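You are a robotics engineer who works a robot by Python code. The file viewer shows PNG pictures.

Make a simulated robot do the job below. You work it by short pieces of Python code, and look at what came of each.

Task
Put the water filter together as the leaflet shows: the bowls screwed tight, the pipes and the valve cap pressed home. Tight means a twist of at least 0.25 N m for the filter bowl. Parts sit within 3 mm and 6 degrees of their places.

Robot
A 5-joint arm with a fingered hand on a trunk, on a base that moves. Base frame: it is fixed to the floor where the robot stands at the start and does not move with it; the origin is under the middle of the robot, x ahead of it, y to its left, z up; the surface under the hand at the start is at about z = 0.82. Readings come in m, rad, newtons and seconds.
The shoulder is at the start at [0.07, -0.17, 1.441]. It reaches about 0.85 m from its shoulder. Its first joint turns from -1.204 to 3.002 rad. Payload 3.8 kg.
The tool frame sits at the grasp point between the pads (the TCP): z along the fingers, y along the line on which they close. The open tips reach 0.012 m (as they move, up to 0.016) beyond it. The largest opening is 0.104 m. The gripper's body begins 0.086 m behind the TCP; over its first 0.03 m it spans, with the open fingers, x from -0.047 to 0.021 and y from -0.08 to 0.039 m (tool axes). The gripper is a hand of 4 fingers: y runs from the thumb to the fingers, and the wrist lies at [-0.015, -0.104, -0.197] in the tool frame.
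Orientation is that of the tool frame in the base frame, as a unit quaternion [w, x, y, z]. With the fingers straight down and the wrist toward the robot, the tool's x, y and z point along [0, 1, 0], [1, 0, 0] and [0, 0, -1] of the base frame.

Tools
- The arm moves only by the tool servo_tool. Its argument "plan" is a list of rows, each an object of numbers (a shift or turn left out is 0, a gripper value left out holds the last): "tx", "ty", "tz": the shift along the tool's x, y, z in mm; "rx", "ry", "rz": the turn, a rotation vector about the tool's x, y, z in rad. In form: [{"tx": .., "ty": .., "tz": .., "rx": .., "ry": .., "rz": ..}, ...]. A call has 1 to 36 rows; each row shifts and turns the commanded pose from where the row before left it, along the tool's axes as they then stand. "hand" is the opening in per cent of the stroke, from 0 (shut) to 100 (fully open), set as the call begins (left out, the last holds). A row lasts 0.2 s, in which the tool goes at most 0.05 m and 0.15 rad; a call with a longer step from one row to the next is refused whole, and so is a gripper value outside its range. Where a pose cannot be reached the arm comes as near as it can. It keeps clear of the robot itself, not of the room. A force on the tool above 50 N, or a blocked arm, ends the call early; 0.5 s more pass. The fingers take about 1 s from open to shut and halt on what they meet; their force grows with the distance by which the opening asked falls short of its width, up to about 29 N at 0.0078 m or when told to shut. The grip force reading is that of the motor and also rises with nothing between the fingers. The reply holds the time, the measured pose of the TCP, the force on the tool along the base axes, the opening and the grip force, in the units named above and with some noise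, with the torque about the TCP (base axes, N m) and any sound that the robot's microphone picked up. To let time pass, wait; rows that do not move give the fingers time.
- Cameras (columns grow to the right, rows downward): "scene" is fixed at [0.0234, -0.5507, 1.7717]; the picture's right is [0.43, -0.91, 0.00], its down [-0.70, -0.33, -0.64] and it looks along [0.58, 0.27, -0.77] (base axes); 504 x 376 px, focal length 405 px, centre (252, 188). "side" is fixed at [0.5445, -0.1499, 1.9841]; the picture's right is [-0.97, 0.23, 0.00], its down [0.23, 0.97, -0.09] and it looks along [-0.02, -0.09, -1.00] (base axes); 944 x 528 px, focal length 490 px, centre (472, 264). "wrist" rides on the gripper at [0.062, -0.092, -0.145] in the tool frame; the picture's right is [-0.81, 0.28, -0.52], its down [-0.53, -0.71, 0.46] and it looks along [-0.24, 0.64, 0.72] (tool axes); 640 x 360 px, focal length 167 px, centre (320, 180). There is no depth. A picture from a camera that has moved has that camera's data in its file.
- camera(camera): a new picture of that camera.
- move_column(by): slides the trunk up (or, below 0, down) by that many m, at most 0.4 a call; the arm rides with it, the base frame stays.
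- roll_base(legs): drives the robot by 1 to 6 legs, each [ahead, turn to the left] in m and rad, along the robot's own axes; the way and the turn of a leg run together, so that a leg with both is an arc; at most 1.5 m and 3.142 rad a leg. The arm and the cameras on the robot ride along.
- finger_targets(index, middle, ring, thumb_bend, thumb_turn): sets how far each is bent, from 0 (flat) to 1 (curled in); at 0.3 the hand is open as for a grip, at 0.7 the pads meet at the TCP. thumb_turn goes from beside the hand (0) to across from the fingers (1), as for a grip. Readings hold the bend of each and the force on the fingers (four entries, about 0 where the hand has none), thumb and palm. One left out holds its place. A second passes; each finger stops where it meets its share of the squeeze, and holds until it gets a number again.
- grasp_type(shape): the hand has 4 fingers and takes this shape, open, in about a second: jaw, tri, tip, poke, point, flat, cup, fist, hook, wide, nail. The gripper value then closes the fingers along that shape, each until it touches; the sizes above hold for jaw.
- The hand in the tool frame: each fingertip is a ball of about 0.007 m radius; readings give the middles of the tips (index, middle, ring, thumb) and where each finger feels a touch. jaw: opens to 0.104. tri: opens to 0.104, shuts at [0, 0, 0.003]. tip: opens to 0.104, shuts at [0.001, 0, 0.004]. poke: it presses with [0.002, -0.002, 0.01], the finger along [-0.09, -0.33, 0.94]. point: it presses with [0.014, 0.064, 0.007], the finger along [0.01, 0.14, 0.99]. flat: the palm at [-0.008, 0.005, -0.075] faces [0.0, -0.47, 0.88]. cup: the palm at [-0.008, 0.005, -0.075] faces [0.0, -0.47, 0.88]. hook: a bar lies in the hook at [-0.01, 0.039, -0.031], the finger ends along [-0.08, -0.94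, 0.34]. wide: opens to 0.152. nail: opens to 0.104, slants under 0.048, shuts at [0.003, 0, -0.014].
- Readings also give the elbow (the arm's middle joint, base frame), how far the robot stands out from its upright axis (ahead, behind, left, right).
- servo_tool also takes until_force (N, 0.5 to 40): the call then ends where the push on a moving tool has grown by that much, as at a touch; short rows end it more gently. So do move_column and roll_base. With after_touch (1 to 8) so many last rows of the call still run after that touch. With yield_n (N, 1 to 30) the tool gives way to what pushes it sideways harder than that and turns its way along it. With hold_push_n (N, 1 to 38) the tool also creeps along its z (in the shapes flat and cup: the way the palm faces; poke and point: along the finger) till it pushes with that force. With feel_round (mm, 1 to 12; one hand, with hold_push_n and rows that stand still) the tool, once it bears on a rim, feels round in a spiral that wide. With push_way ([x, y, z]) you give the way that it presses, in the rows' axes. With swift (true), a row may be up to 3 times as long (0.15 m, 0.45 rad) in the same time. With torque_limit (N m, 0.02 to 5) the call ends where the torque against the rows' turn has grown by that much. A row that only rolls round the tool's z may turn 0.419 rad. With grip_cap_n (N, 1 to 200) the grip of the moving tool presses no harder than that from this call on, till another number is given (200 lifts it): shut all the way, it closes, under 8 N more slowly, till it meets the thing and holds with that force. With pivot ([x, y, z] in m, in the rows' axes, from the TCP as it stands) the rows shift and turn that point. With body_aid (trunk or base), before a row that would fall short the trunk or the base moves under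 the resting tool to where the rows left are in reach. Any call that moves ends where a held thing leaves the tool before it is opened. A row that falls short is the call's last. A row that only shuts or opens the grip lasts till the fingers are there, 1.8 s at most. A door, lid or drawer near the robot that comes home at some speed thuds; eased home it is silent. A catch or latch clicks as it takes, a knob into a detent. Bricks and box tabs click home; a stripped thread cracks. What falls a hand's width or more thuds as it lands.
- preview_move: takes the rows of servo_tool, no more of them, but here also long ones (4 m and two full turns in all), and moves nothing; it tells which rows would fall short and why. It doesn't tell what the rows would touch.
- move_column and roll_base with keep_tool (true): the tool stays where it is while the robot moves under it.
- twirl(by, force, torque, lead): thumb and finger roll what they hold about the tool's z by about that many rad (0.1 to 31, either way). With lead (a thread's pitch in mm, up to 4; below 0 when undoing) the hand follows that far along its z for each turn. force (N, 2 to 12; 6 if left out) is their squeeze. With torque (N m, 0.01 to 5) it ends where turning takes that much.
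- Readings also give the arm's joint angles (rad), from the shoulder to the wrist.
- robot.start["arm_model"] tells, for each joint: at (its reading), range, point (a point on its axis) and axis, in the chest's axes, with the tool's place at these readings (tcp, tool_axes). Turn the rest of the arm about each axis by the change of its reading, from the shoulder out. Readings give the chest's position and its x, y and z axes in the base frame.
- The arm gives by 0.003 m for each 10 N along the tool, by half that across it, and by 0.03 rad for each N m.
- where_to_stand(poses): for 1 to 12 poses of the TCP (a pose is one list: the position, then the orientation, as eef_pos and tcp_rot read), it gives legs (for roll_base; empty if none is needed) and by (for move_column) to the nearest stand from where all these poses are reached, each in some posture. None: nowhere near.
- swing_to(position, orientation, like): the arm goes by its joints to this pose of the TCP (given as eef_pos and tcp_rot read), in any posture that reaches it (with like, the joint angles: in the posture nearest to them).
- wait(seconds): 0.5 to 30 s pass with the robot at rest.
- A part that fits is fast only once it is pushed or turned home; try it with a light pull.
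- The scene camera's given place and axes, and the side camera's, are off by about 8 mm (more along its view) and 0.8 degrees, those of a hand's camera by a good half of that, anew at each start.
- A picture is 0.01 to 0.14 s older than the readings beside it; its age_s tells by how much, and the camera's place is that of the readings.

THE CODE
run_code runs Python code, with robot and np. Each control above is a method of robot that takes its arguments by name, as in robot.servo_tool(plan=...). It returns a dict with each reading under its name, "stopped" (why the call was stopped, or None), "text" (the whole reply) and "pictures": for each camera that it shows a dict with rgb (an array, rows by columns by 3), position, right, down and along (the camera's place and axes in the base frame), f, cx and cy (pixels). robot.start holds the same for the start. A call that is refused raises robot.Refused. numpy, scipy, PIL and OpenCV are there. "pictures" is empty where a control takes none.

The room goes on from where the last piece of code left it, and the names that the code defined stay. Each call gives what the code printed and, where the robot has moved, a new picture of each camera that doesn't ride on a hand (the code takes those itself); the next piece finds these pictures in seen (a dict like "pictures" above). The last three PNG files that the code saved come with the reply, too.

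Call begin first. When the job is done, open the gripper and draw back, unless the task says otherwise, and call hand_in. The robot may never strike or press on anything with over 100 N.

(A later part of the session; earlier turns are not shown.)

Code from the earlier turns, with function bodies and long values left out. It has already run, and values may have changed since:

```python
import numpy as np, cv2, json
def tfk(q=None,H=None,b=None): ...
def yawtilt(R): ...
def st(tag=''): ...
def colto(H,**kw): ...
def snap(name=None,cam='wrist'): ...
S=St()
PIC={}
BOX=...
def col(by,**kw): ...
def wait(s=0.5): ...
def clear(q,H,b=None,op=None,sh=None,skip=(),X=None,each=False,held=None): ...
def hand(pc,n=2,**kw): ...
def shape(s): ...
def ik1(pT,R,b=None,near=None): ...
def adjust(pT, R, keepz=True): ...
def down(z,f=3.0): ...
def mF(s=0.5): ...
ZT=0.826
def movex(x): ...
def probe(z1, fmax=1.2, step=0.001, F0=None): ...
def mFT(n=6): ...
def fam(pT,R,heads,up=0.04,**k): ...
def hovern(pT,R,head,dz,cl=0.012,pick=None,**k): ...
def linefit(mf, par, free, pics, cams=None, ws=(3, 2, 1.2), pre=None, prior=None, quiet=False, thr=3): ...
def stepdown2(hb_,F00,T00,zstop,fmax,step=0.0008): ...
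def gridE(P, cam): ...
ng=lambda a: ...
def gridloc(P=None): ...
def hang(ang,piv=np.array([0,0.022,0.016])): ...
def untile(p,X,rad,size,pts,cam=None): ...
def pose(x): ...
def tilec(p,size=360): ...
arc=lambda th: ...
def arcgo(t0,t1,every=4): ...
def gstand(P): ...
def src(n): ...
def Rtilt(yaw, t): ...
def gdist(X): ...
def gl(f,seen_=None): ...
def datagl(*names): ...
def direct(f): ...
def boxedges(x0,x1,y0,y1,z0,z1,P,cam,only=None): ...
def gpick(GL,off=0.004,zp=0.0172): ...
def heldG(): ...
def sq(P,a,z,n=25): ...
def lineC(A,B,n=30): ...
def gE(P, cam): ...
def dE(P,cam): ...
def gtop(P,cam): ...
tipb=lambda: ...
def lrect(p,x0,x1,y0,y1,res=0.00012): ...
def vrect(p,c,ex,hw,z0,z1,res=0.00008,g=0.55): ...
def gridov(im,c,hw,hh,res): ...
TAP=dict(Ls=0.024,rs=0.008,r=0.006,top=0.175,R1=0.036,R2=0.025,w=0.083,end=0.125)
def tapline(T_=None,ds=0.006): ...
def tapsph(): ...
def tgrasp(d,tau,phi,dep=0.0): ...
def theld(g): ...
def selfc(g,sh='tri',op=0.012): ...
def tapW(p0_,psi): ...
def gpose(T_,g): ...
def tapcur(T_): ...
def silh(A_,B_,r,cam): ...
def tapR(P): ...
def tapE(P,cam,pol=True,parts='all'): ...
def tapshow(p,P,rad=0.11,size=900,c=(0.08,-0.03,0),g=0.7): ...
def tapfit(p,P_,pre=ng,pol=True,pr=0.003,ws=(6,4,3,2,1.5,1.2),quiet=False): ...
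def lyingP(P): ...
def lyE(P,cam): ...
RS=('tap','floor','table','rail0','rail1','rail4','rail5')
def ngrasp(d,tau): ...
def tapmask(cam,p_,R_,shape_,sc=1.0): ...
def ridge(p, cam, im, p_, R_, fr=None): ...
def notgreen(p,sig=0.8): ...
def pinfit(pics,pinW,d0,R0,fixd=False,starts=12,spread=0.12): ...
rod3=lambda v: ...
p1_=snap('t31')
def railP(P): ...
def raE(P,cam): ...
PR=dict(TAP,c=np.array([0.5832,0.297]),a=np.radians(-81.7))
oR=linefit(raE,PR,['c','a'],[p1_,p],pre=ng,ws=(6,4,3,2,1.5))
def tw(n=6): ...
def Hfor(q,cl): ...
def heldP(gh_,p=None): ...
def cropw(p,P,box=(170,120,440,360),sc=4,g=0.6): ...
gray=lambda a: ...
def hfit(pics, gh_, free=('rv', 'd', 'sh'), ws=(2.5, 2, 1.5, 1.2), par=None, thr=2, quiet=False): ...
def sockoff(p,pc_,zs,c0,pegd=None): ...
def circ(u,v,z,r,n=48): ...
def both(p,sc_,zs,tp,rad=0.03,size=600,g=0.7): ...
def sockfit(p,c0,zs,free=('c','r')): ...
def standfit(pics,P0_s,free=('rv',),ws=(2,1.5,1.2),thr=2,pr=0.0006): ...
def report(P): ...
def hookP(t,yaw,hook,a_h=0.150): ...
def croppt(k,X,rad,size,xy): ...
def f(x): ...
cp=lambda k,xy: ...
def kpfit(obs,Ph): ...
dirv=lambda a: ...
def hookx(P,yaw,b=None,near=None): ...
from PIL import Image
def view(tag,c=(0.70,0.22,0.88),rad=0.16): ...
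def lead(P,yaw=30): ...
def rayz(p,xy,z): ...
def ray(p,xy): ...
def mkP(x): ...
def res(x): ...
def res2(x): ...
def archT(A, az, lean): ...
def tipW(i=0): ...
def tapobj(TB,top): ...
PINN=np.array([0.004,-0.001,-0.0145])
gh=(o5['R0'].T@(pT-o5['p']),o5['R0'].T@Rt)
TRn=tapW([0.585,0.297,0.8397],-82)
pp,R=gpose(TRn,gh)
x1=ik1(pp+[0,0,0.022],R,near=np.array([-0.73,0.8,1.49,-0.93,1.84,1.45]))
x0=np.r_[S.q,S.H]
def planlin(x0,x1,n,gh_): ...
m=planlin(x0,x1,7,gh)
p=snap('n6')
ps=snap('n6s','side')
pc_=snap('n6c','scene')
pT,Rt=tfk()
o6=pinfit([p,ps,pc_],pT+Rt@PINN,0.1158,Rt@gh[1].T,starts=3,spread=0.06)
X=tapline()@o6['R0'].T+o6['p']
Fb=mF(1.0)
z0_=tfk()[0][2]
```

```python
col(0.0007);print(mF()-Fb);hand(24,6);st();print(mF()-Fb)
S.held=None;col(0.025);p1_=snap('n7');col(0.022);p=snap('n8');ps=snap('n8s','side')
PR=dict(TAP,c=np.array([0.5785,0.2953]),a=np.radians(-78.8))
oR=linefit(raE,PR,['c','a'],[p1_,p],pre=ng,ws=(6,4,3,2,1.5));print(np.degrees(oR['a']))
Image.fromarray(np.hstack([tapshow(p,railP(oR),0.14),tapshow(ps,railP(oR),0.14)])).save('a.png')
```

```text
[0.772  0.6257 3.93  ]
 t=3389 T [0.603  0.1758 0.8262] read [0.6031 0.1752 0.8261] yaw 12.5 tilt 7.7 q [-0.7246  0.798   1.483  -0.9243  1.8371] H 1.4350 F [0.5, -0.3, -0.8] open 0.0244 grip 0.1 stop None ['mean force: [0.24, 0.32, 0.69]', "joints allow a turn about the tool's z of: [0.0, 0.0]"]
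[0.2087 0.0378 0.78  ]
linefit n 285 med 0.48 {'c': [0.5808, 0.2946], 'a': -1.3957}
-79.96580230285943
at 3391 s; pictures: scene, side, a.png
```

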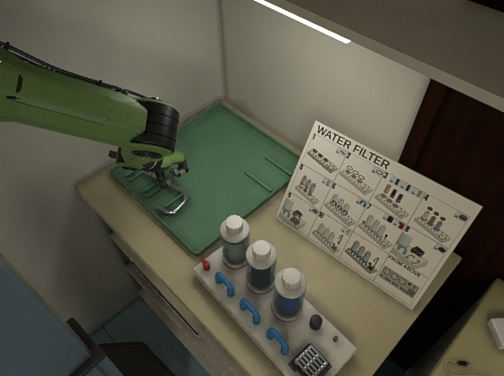

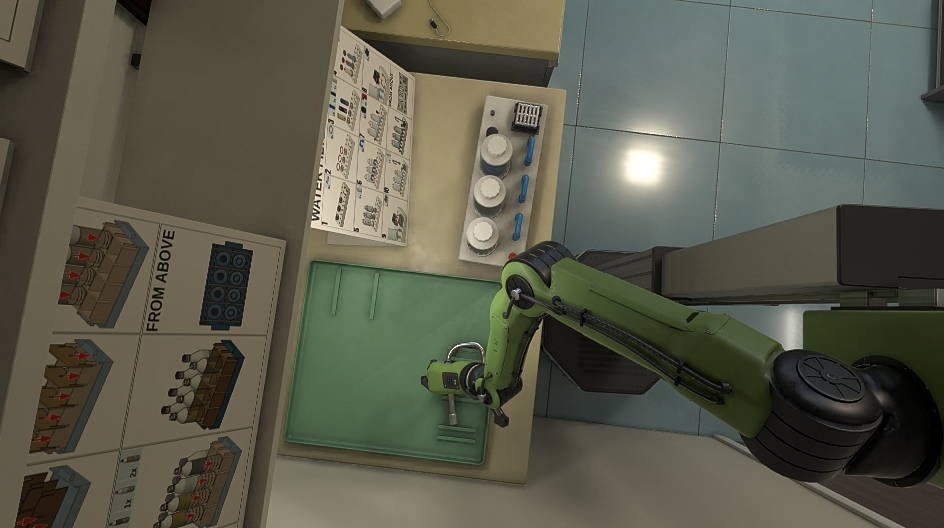

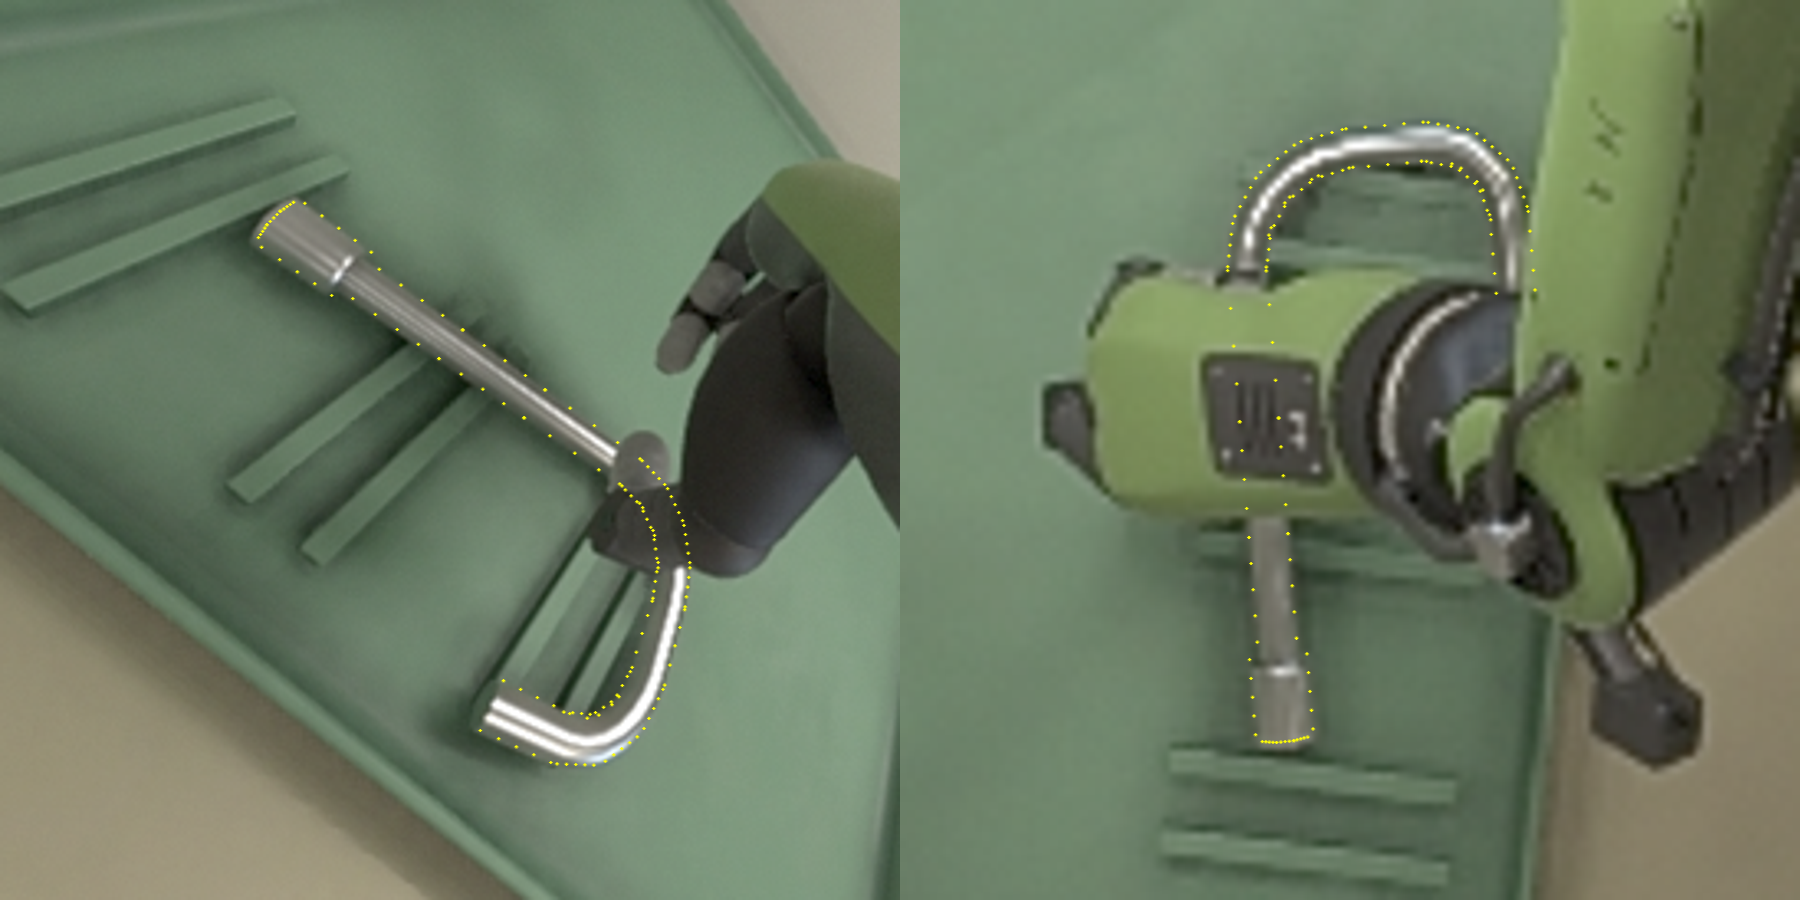

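```python
P_=railP(oR);TB=(P_['p'],P_['R0']);tapobj(TB,ZT+0.023)
shape('tip');hand(28,4,grip_cap_n=30)
g2=tgrasp(0.124,40,0,0.0012)
pp,R=gpose(TB,g2);fam(pp,R,range(55,72,4),0.05,op=0.03,sh='tip',skip=RS)
ok=hovern(pp,R,63,0.05,cl=0.012,pick=lambda x:x[5]);print(ok);st()
p=snap('n9');oR2=linefit(raE,oR,['c','a'],[p],pre=ng,ws=(3,2,1.5));oR3=linefit(raE,oR,['c','a'],[p,PIC['n7'],PIC['n8']],pre=ng,ws=(3,2,1.5))
Image.fromarray(tapshow(p,railP(oR3),0.13)).save('a.png')
```

```text
head 55 [-0.64  1.22  2.03 -0.53  2.21  1.23] jm 0.48 -0.0014 b0k
   head 59 [-0.57  0.91  1.79 -0.37  1.94  1.31] jm 0.58 0.0188 b0
   head 63 [-0.45  0.66  1.39 -0.11  1.73  1.41] jm 0.71 0.0434 b0
True
 t=3406 T [0.6025 0.171  0.8916] read [0.6027 0.1707 0.8923] yaw 10.0 tilt 39.9 q [-0.4585  0.6774  1.4338 -0.1327  1.7389] H 1.4535 F [1.3, -0.5, -0.5] open 0.0287 grip 0.1 stop None 
linefit n 115 med 0.55 {'c': [0.58, 0.2965], 'a': -1.3912}
linefit n 399 med 0.49 {'c': [0.5805, 0.2951], 'a': -1.3935}
at 3406 s; pictures: scene, side, a.png
```

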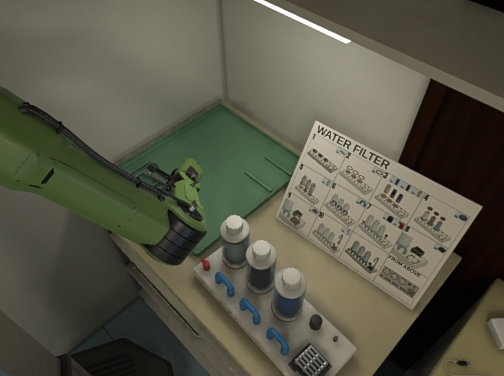

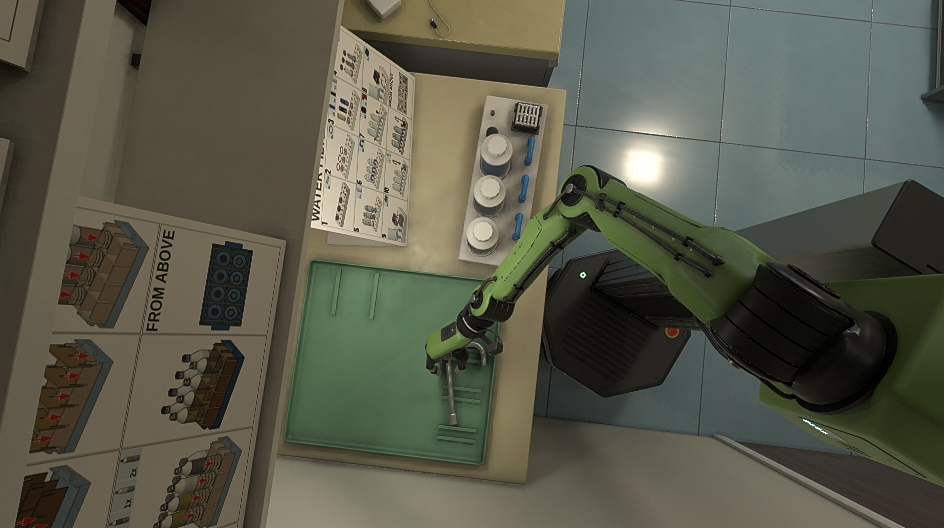

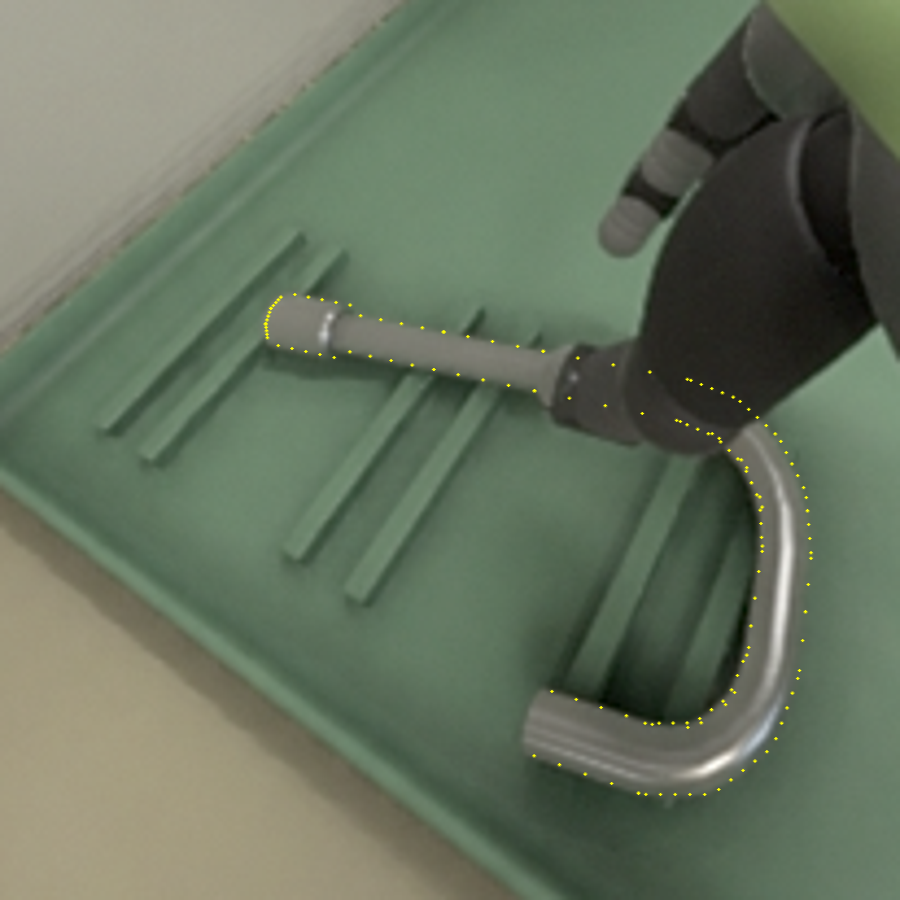

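```python
P_=railP(oR3);TB=(P_['p'],P_['R0']);pp,R=gpose(TB,g2);pp=pp+R@np.array([0,0.002,0])
x=ik1(pp,R);print(pp,clear(x[:5],x[5],op=0.028,skip=('tap',),each=True))
adjust(pp+[0,0,0.05],R);down(pp[2]+0.004,2.0);Fb=mF(1.0);Fb0,Tb0=mFT(4)
print(probe(0.8406,1.0,0.001,Fb));st()
p=snap('n10');print('tips in tap frame',[(P_['R0'].T@(tipW(i)-P_['p'])).round(4) for i in (0,3)])
hand(0,10,grip_cap_n=4);st();print(mF()-Fb,S.r['fingertips'],S.r['finger forces'])
hand(0,8,grip_cap_n=13);st();print(mF()-Fb,S.r['fingertips'],S.r['finger forces'])
print(tw());p2=snap('n11');Image.fromarray(np.hstack([tapshow(p,P_,0.12),tapshow(p2,P_,0.12)])).save('a.png')
```

```text
[0.6046 0.172  0.8415] {'floor': 0.0059, 'rail1': 0.0086, 'table': 0.0114, 'rail0': 0.0139, 'rail4': 0.0306}
(True, array([ 0.4367,  0.493 , -0.2   ]))
 t=3420 T [0.6042 0.1717 0.8405] read [0.6049 0.1716 0.8397] yaw 10.1 tilt 39.9 q [-0.4685  0.696   1.4582 -0.1496  1.7573] H 1.3957 F [0.7, -1.0, 0.1] open 0.0287 grip 0.1 stop None ['mean force: [0.28, 0.39, 0.0]']
tips in tap frame [array([ 0.1231,  0.0222, -0.002 ]), array([ 0.123 , -0.0208, -0.0013])]
 t=3422 T [0.6042 0.1717 0.8405] read [0.6048 0.1717 0.8396] yaw 10.1 tilt 39.9 q [-0.4685  0.696   1.4582 -0.1496  1.7573] H 1.3957 F [0.7, -0.5, -0.2] open 0.0071 grip 4.1 stop None ['mean force: [-0.01, -0.1, 0.01]', 'touch: [[0.0024, 0.0041, 0.0032], -, -, [0.0003, -0.0064, 0.0025]]', "joints allow a turn about the tool's z of: [0.0, -0.349]"]
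[-0.0442  0.1961 -0.45  ] [[0.0012, 0.0085, 0.0041], [-0.0082, -0.0042, -0.0549], [-0.0245, -0.0052, -0.0631], [0.0003, -0.0138, 0.0028]] [4.1, 0.0, 0.0, 0.0, 4.1, 0.0]
 t=3425 T [0.6042 0.1717 0.8405] read [0.6049 0.1716 0.8395] yaw 10.1 tilt 39.9 q [-0.4685  0.696   1.4582 -0.1496  1.7573] H 1.3957 F [0.0, 0.6, -0.5] open 0.0015 grip 10.3 stop None ['mean force: [0.09, 0.03, -0.02]', 'touch: [[0.0037, 0.0054, -0.0124], [-0.0128, -0.0001, -0.0328], -, -]', "joints allow a turn about the tool's z of: [0.0, -0.349]"]
[ 0.2909 -0.114  -0.31  ] [[0.0026, 0.0027, 0.0031], [-0.0086, -0.0019, -0.0592], [-0.025, -0.0041, -0.0656], [-0.0019, -0.0065, 0.0026]] [1.1, 0.8, 0.0, 0.0, 0.1, 0.0]
Traceback (most recent call last):
  File "code345", line 9, in <module>
    print(tw());p2=snap('n11');Image.fromarray(np.hstack([tapshow(p,P_,0.12),tapshow(p2,P_,0.12)])).save('a.png')
          ~~^^
  File "code286", line 5, in tw
    T_=[wait()['touch'] for i in range(n)];return np.mean([t[0] for t in T_],0).round(4),np.mean([t[3] for t in T_],0).round(4)
                                                                                         ~~~~~~~^^^^^^^^^^^^^^^^^^^^^^
ValueError: setting an array element with a sequence. The requested array has an inhomogeneous shape after 1 dimensions. The detected shape was (6,) + inhomogeneous part.
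at 3429 s; pictures: scene, side
```

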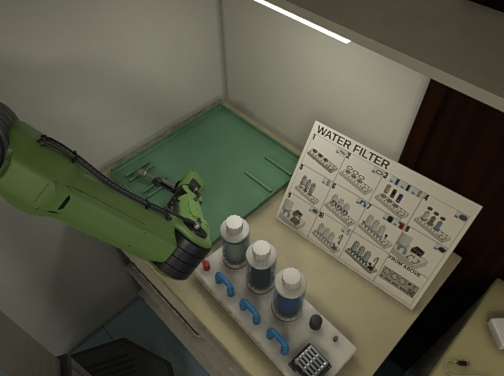

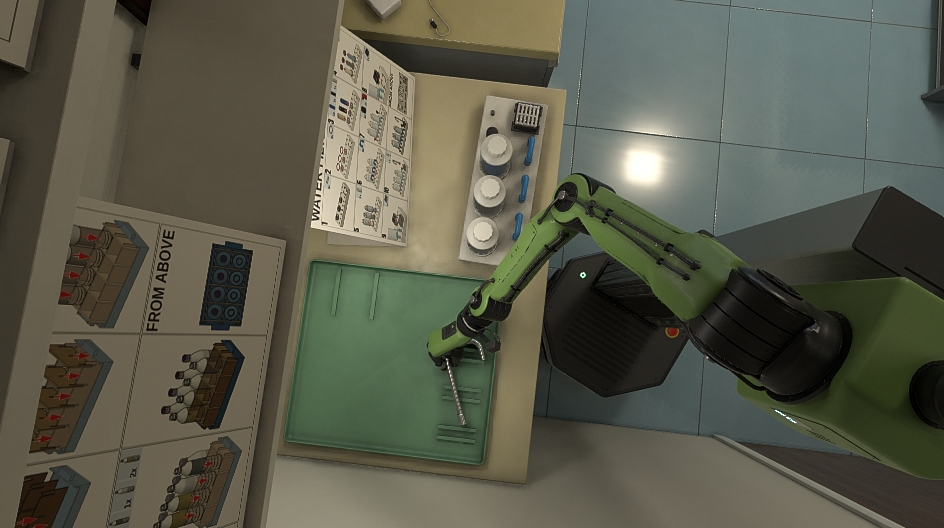

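```python
p0=snap('n11')
for pc_ in (6,10,14,20,28):
    hand(pc_,4);print(pc_,S.r['opening'],S.r['finger forces'],S.r.get('touch'))
p=snap('n12');ps=snap('n12s','side')
Image.fromarray(np.hstack([tapshow(k,P_,0.13,640) for k in (p0,p,ps)])).save('a.png')
```

```text
6 0.0069 [0.4, 0.2, 0.4, 0.0, 0.9, 0.1] [[0.0043, 0.0019, -0.0017], None, [-0.0252, -0.0074, -0.0397], [-0.0056, -0.0088, 0.002]]
10 0.0121 [0.1, 0.1, 0.0, 0.1, 0.3, 0.0] None
14 0.0148 [0.0, 0.0, 0.1, 0.0, 0.1, 0.0] None
20 0.0204 [0.0, 0.1, 0.0, 0.0, 0.0, 0.0] None
28 0.029 [0.0, 0.0, 0.0, 0.1, 0.0, 0.1] None
at 3435 s; pictures: scene, side, a.png
```

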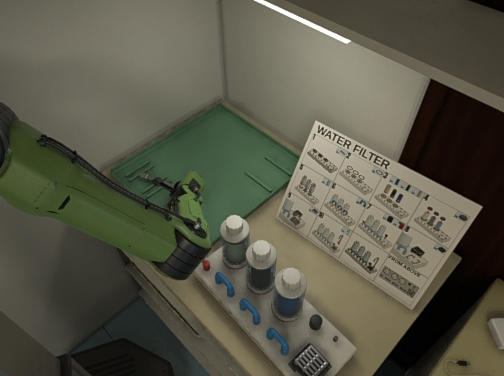

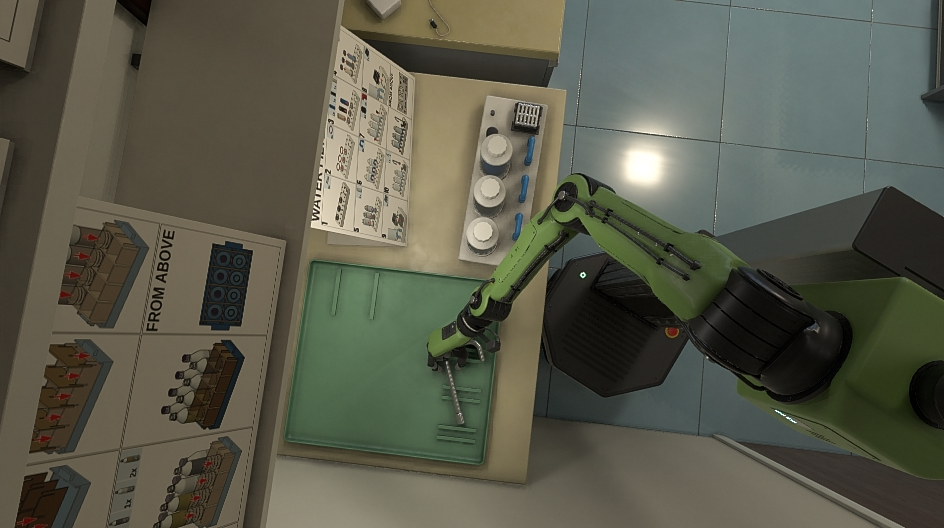

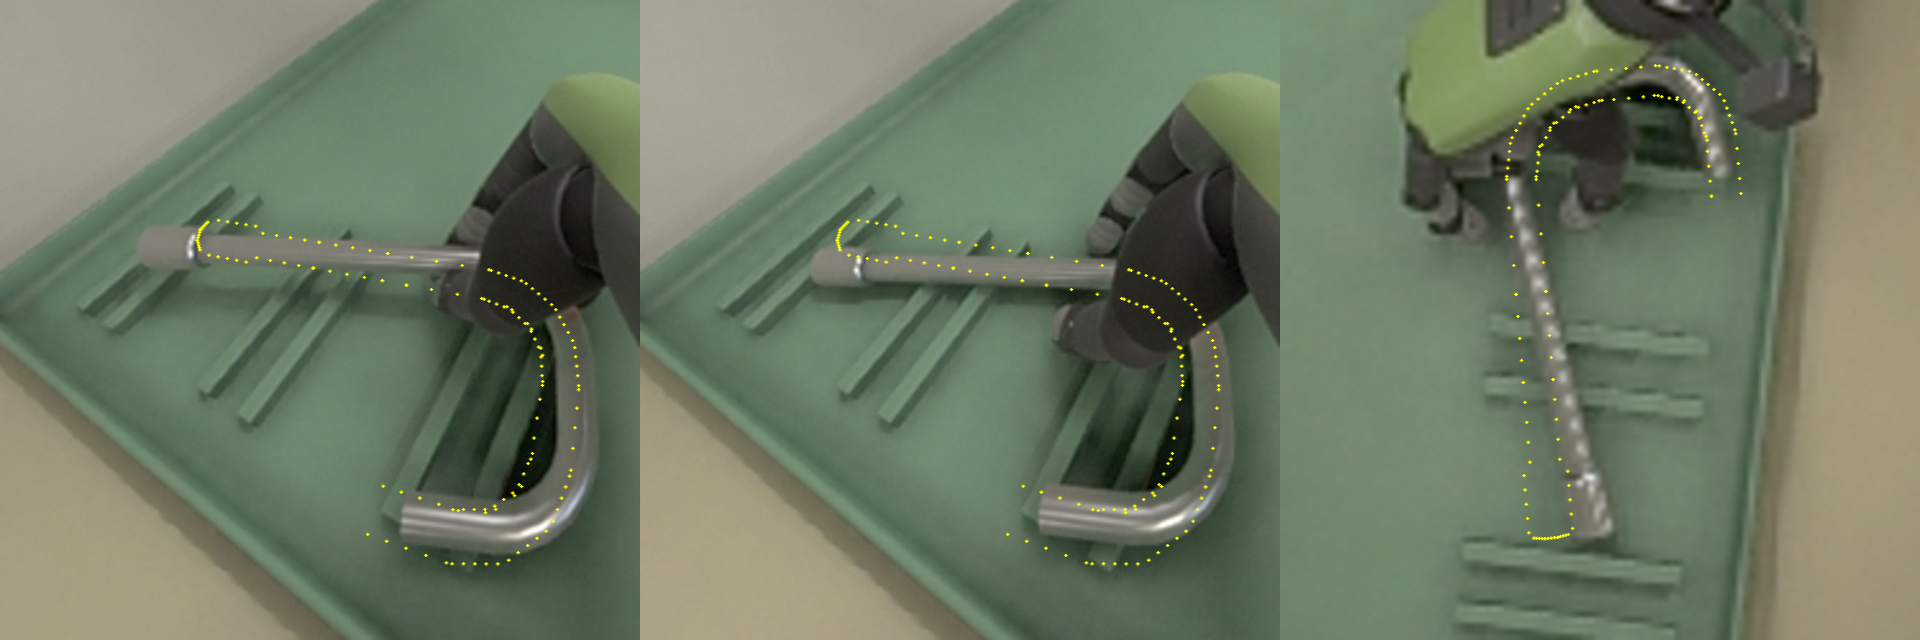

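```python
col(0.03);p2=snap('n13')
PR=dict(TAP,c=np.array([0.562,0.292]),a=np.radians(-71))
oR=linefit(raE,PR,['c','a'],[p,p2],pre=ng,ws=(8,6,4,3,2,1.5));print(np.degrees(oR['a']))
P_=railP(oR);TB=(P_['p'],P_['R0']);tapobj(TB,ZT+0.023)
Image.fromarray(np.hstack([tapshow(k,P_,0.13,640) for k in (p,p2,ps)])).save('a.png')
pp,R=gpose(TB,g2);print(pp);fam(pp,R,range(52,76,2),0.03,op=0.03,sh='tip',skip=RS)
```

```text
linefit n 234 med 0.49 {'c': [0.5628, 0.2928], 'a': -1.2315}
-70.56070171318336
[0.6046 0.1744 0.8415]
   head 52 [-0.67  1.5   2.04 -0.36  2.36  1.18] jm 0.48 -0.0058 b0k
   head 54 [-0.68  1.39  1.99 -0.33  2.28  1.21] jm 0.48 -0.0054 b0k
   head 56 [-0.67  1.29  1.93 -0.3   2.2   1.23] jm 0.48 -0.0038 b0k
   head 58 [-0.67  1.19  1.86 -0.26  2.12  1.26] jm 0.48 -0.001 b0k
   head 60 [-0.66  1.1   1.78 -0.21  2.05  1.29] jm 0.49 0.003 b0k
   head 62 [-0.64  1.01  1.7  -0.16  1.98  1.31] jm 0.51 0.0079 b0k
   head 64 [-0.62  0.93  1.6  -0.1   1.92  1.34] jm 0.53 0.0138 b0k
   head 66 [-0.59  0.85  1.48 -0.02  1.86  1.37] jm 0.56 0.0206 b0k
   head 68 [-0.55  0.78  1.36  0.05  1.81  1.4 ] jm 0.60 0.028 b0k
   head 70 [-0.51  0.72  1.22  0.14  1.77  1.43] jm 0.64 0.0351 b0
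   head 72 [-0.46  0.67  1.07  0.23  1.73  1.45] jm 0.69 0.0395 b0
at 3436 s; pictures: scene, side, a.png
```

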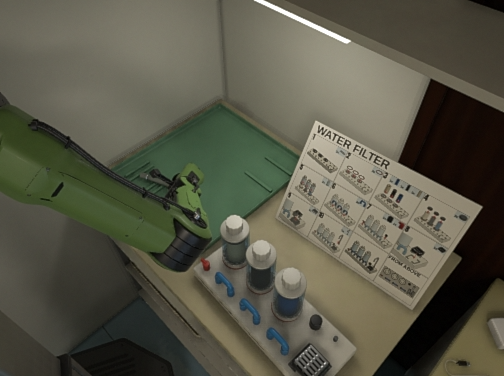

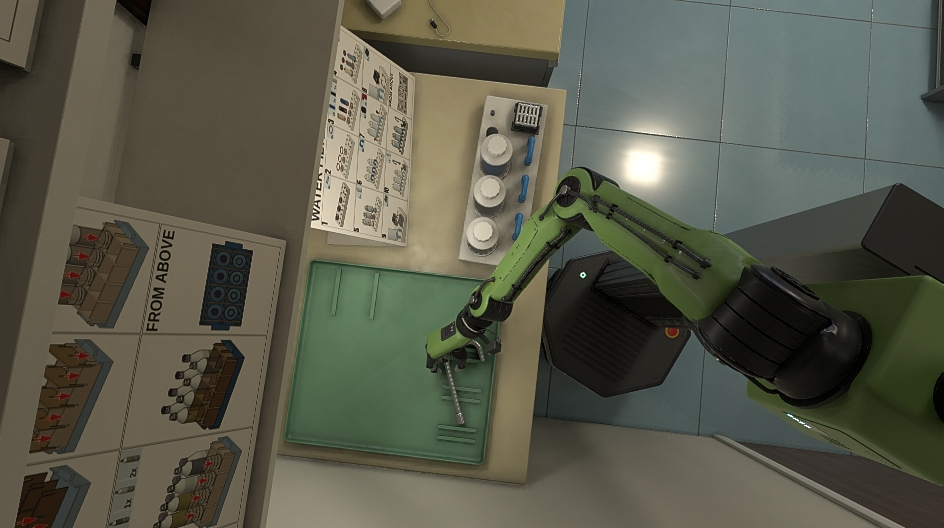

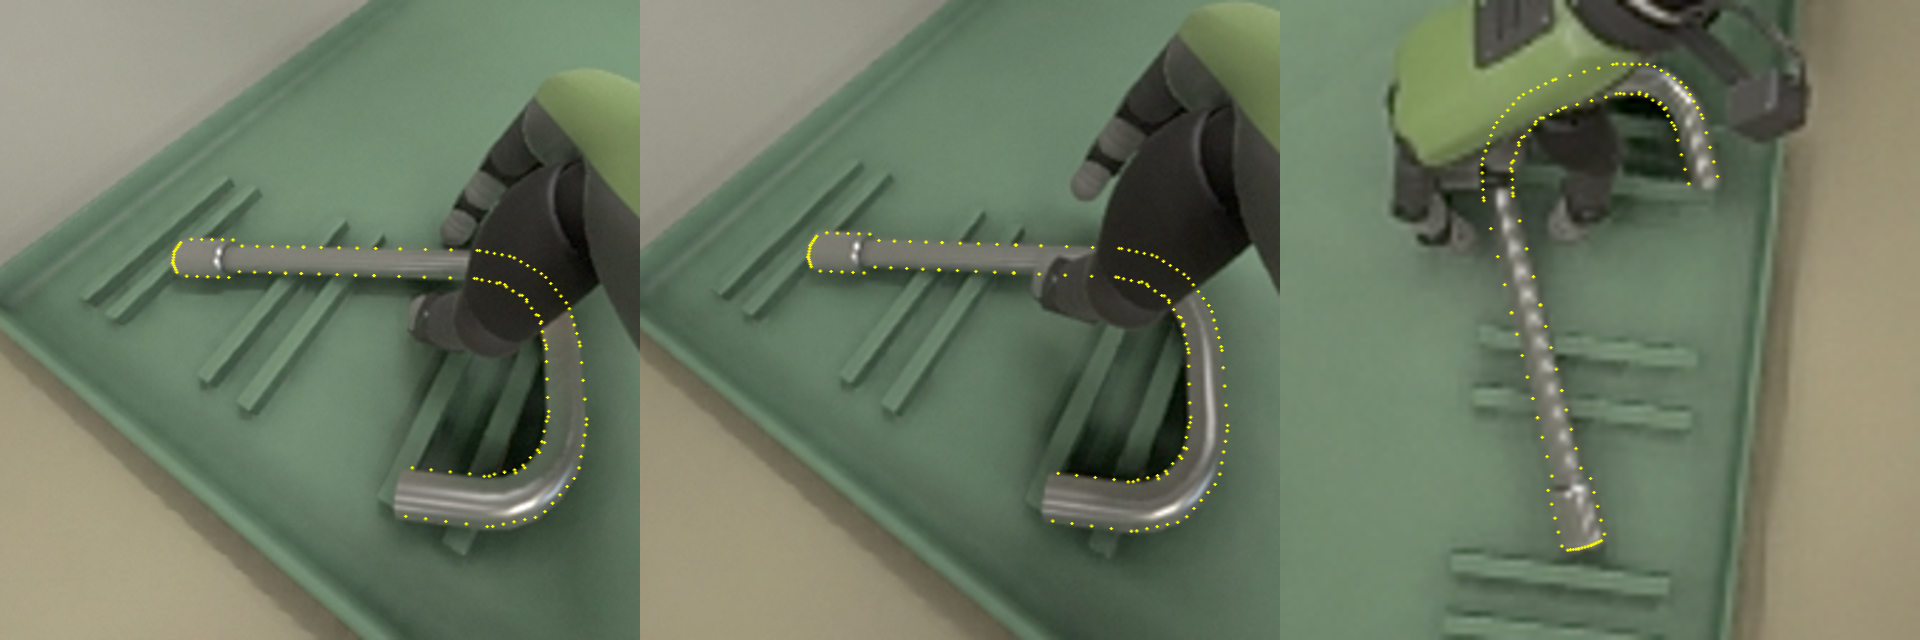

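```python
pp,R=gpose(TB,g2);pp=pp+R@np.array([0,0.002,0])
ok=hovern(pp,R,70,0.035,cl=0.010,pick=lambda x:x[5]);print(ok);st()
p=snap('n14');oR2=linefit(raE,oR,['c','a'],[p],pre=ng,ws=(3,2,1.5));oR3=linefit(raE,oR,['c','a'],[p,PIC['n12'],PIC['n13']],pre=ng,ws=(3,2,1.5))
P_=railP(oR3);TB=(P_['p'],P_['R0']);pp,R=gpose(TB,g2);pp=pp+R@np.array([0,0.002,0])
adjust(pp+[0,0,0.035],R);down(pp[2],2.0);Fb=mF(1.5)
for i in range(20):
    col(-0.0005);F_=mF()-Fb;ff=S.r['finger forces']
    print('%.4f read %.4f'%(tfk()[0][2],S.r['eef_pos'][2]),F_.round(1),ff,tipW(0).round(4)[2],tipW(3).round(4)[2])
    if max(ff)>1.5 or F_[2]>2.5: break
```

```text
True
 t=3442 T [0.6067 0.1748 0.8764] read [0.607  0.1749 0.8754] yaw 19.5 tilt 40.0 q [-0.5087  0.732   1.224   0.1376  1.7778] H 1.4582 F [0.1, -0.6, 0.1] open 0.029 grip 0.1 stop None ["joints allow a turn about the tool's z of: [0.0, -0.175]"]
linefit n 118 med 0.44 {'c': [0.5618, 0.2929], 'a': -1.2388}
linefit n 331 med 0.54 {'c': [0.5627, 0.2929], 'a': -1.2355}
0.8409 read 0.8405 [-0.1  0.4 -0. ] [0.0, 0.1, 0.0, 0.0, 0.0, 0.0] 0.8383 0.838
0.8404 read 0.8405 [ 0.1 -0.1 -0.1] [0.1, 0.1, 0.0, 0.0, 0.0, 0.0] 0.8377 0.8374
0.8398 read 0.8387 [-0.  0.  0.] [0.1, 0.0, 0.0, 0.1, 0.0, 0.1] 0.8372 0.8368
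0.8393 read 0.8398 [-0.6 -0.7 -0.2] [0.0, 0.0, 0.0, 0.0, 0.0, 0.1] 0.8367 0.8364
0.8388 read 0.8382 [-0.2 -0.1  0.8] [0.1, 0.0, 0.0, 0.0, 0.6, 0.1] 0.8361 0.8358
0.8383 read 0.8387 [-0.1 -0.1  0.8] [0.1, 0.0, 0.0, 0.1, 0.5, 0.1] 0.8357 0.8354
0.8379 read 0.8382 [-0.6 -0.2  2. ] [0.0, 0.0, 0.1, 0.0, 1.7, 0.1] 0.8353 0.8365
at 3454 s; pictures: scene, side
```

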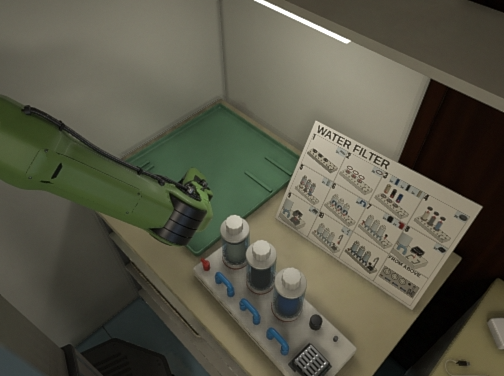

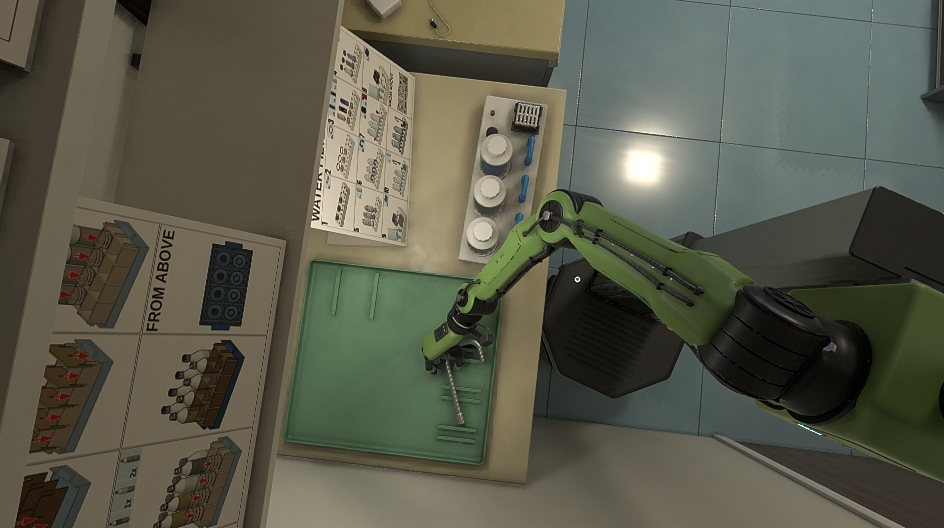

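```python
T_=[wait()['touch'][3] for i in range(8)];tm=np.mean([t for t in T_ if t is not None],0);print(tm.round(4),S.r['fingertips'],S.r['finger forces'])
pT,Rt=tfk();print((pT+Rt@tm).round(4),tipW(3).round(4))
p=snap('n15');Image.fromarray(tapshow(p,P_,0.1)).save('a.png')
col(0.002)
print({k:np.round(v,4).tolist() for k,v in BOX.items() if 'rail' in k or 'floor' in k})
```

```text
Traceback (most recent call last):
  File "code349", line 2, in <module>
    T_=[wait()['touch'][3] for i in range(8)];tm=np.mean([t for t in T_ if t is not None],0);print(tm.round(4),S.r['fingertips'],S.r['finger forces'])
        ~~~~~~^^^^^^^^^
KeyError: 'touch'
at 3455 s; pictures: scene, side
```

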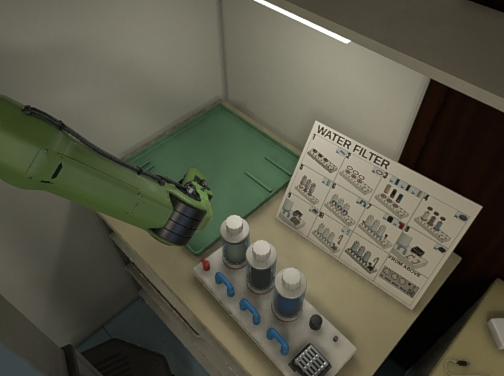

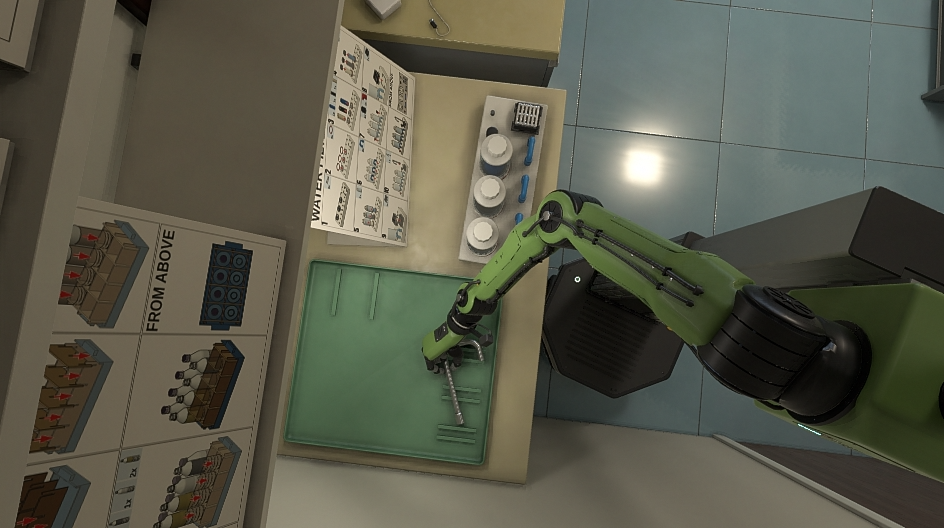

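```python
for r in S.all[-8:]:
    print(r['time_s'],r['finger forces'],r.get('touch'),r['fingertips'][3])
for i in range(8):
    col(-0.0005);F_=mF()-Fb;ff=S.r['finger forces'];pT,Rt=tfk();t_=S.r.get('touch')
    print('%.4f read %.4f'%(pT[2],S.r['eef_pos'][2]),F_.round(1),ff,tipW(0).round(4)[2],tipW(3).round(4)[2],t_,[None if t is None else (pT+Rt@np.array(t)).round(4) for t in (t_ or [])])
    if max(ff)>2.5 or F_[2]>3.0: break
p=snap('n15');Image.fromarray(tapshow(p,P_,0.1)).save('a.png')
colto(S.H+0.8425-tfk()[0][2])
```

```text
3452.0 [0.0, 0.0, 0.1, 0.1, 0.8, 0.1] [None, None, None, [-0.0053, -0.0247, 0.0125]] [-0.0003, -0.0232, 0.0036]
3452.5 [0.1, 0.0, 0.0, 0.0, 0.6, 0.1] [None, None, None, [-0.006, -0.026, 0.0112]] [-0.0003, -0.0232, 0.0036]
3452.9 [0.0, 0.0, 0.1, 0.0, 0.4, 0.0] [None, None, None, [-0.0066, -0.0251, 0.0121]] [-0.0003, -0.0232, 0.0036]
3453.4 [0.1, 0.0, 0.0, 0.1, 0.5, 0.1] [None, None, None, [-0.0068, -0.0252, 0.0114]] [-0.0003, -0.0232, 0.0036]
3453.9 [0.0, 0.0, 0.1, 0.0, 1.6, 0.0] [None, None, None, [-0.0051, -0.0248, 0.0113]] [-0.0003, -0.0217, 0.0028]
3454.5 [0.0, 0.0, 0.1, 0.0, 1.7, 0.1] [None, None, None, [-0.0061, -0.0244, 0.0122]] [0.0005, -0.0227, 0.0023]
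3455.0 [0.1, 0.0, 0.1, 0.0, 0.7, 0.0] [None, None, None, [-0.0046, -0.0238, 0.011]] [-0.0001, -0.0214, 0.0028]
3455.5 [0.0, 0.0, 0.0, 0.0, 0.1, 0.1] None [0.0003, -0.0139, 0.0006]
0.8375 read 0.8372 [0.4 0.7 2. ] [0.0, 0.0, 0.3, 0.0, 2.4, 0.0] 0.8345 0.8356 [None, None, None, [-0.0047, -0.0255, 0.0116]] [None, None, None, array([0.581 , 0.1702, 0.8256])]
0.8370 read 0.8375 [-0.3  1.1  2.9] [0.1, 0.0, 0.3, 0.1, 3.0, 0.0] 0.8341 0.8352 [None, None, None, [-0.0054, -0.0249, 0.0124]] [None, None, None, array([0.5816, 0.1704, 0.8241])]
at 3459 s; pictures: scene, side, a.png
```

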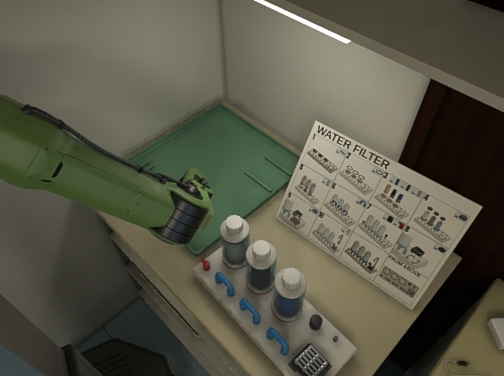

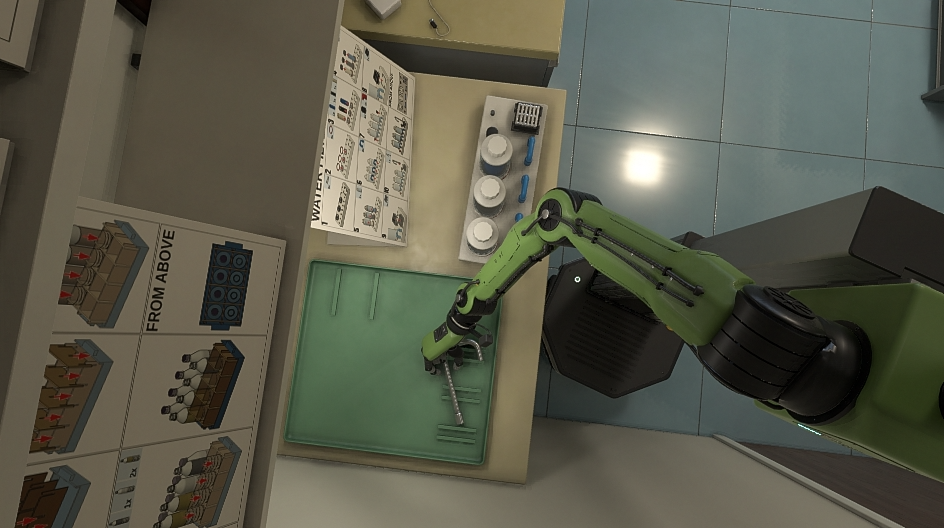

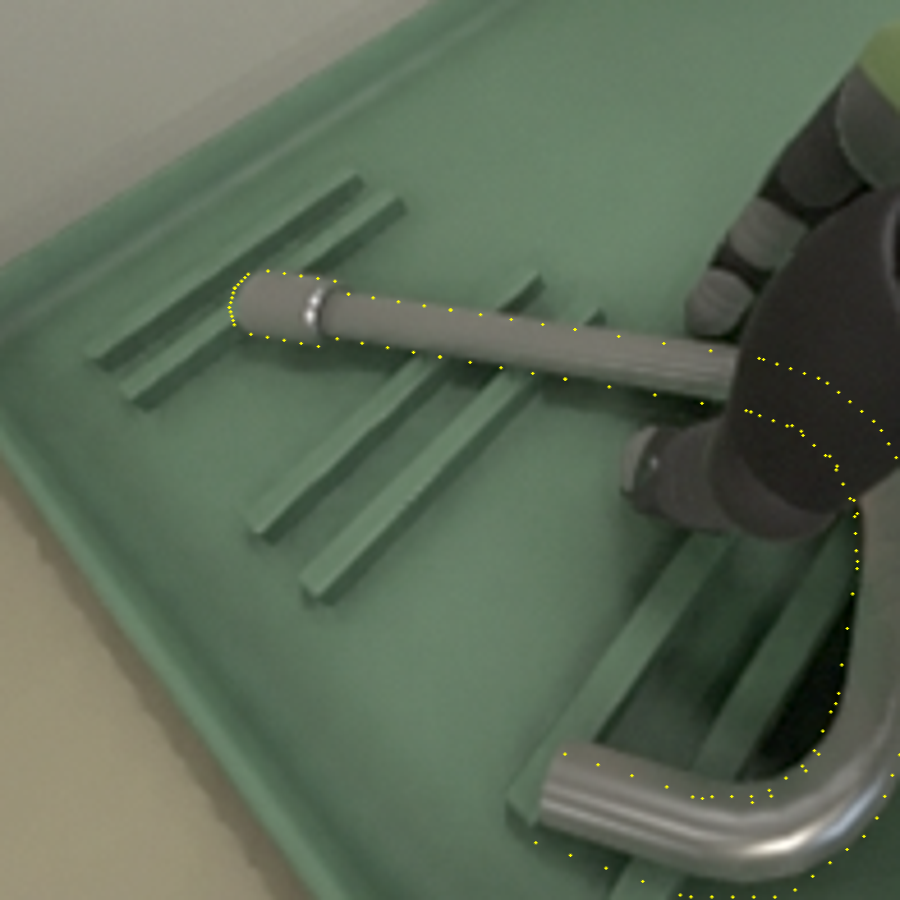

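```python
p=snap('n16');oR4=linefit(raE,oR3,['c','a'],[p],pre=ng,ws=(4,3,2,1.5));P_=railP(oR4);TB=(P_['p'],P_['R0'])
pp,R=gpose(TB,g2);pp=pp+R@np.array([0,0.002,0]);pp[2]=0.8423;print(pp,tfk()[0],yawtilt(R),yawtilt(tfk()[1]))
if np.linalg.norm(pp[:2]-tfk()[0][:2])>0.0012: adjust(pp,R)
colto(S.H+0.8423-tfk()[0][2]);st();Fb=mF(1.0)
print('tips in tap frame',[(P_['R0'].T@(tipW(i)-P_['p'])).round(4) for i in (0,3)])
def tw2(n=6):
    T_=[wait() for i in range(n)];o=[]
    for k in (0,3):
        L=[t['touch'][k] for t in T_ if t.get('touch') and t['touch'][k] is not None];o.append(np.mean(L,0).round(4) if L else None)
    return o
hand(0,10,grip_cap_n=4);st();print(mF()-Fb,S.r['fingertips'],S.r['finger forces'],tw2(8))
p2=snap('n17');Image.fromarray(np.hstack([tapshow(p,P_,0.12),tapshow(p2,P_,0.12)])).save('a.png')
```

```text
linefit n 118 med 0.35 {'c': [0.5647, 0.2923], 'a': -1.2295}
[0.6086 0.1748 0.8423] [0.6063 0.1749 0.8425] (np.float64(19.555682131795), np.float64(40.00000000000001)) (np.float64(19.08779962079649), np.float64(40.02412562440922))
 t=3461 T [0.6088 0.1747 0.8423] read [0.6088 0.1743 0.8423] yaw 19.6 tilt 40.0 q [-0.5146  0.7426  1.2335  0.1335  1.7884] H 1.4208 F [0.7, -0.6, -1.0] open 0.0301 grip 0.0 stop None 
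tips in tap frame [array([ 0.1225,  0.0243, -0.0003]), array([ 0.1249, -0.0198, -0.0008])]
 t=3465 T [0.6088 0.1747 0.8423] read [0.6089 0.1742 0.8422] yaw 19.6 tilt 40.0 q [-0.5146  0.7426  1.2335  0.1335  1.7884] H 1.4208 F [1.1, -0.2, -0.5] open 0.0069 grip 4.4 stop None ['mean force: [0.0, -0.12, 0.17]', 'touch: [[0.001, 0.0062, 0.0037], -, -, [-0.0001, -0.0066, 0.0038]]', "joints allow a turn about the tool's z of: [0.0, -0.175]"]
[ 0.4996 -0.0762  0.06  ] [[0.0014, 0.0108, 0.0037], [-0.0077, -0.0033, -0.0538], [-0.0253, -0.0061, -0.0623], [-0.0002, -0.0129, 0.0033]] [4.4, 0.0, 0.1, 0.1, 4.3, 0.1] [array([0.0009, 0.006 , 0.0041]), array([ 0.0009, -0.0058,  0.0028])]
at 3470 s; pictures: scene, side, a.png
```

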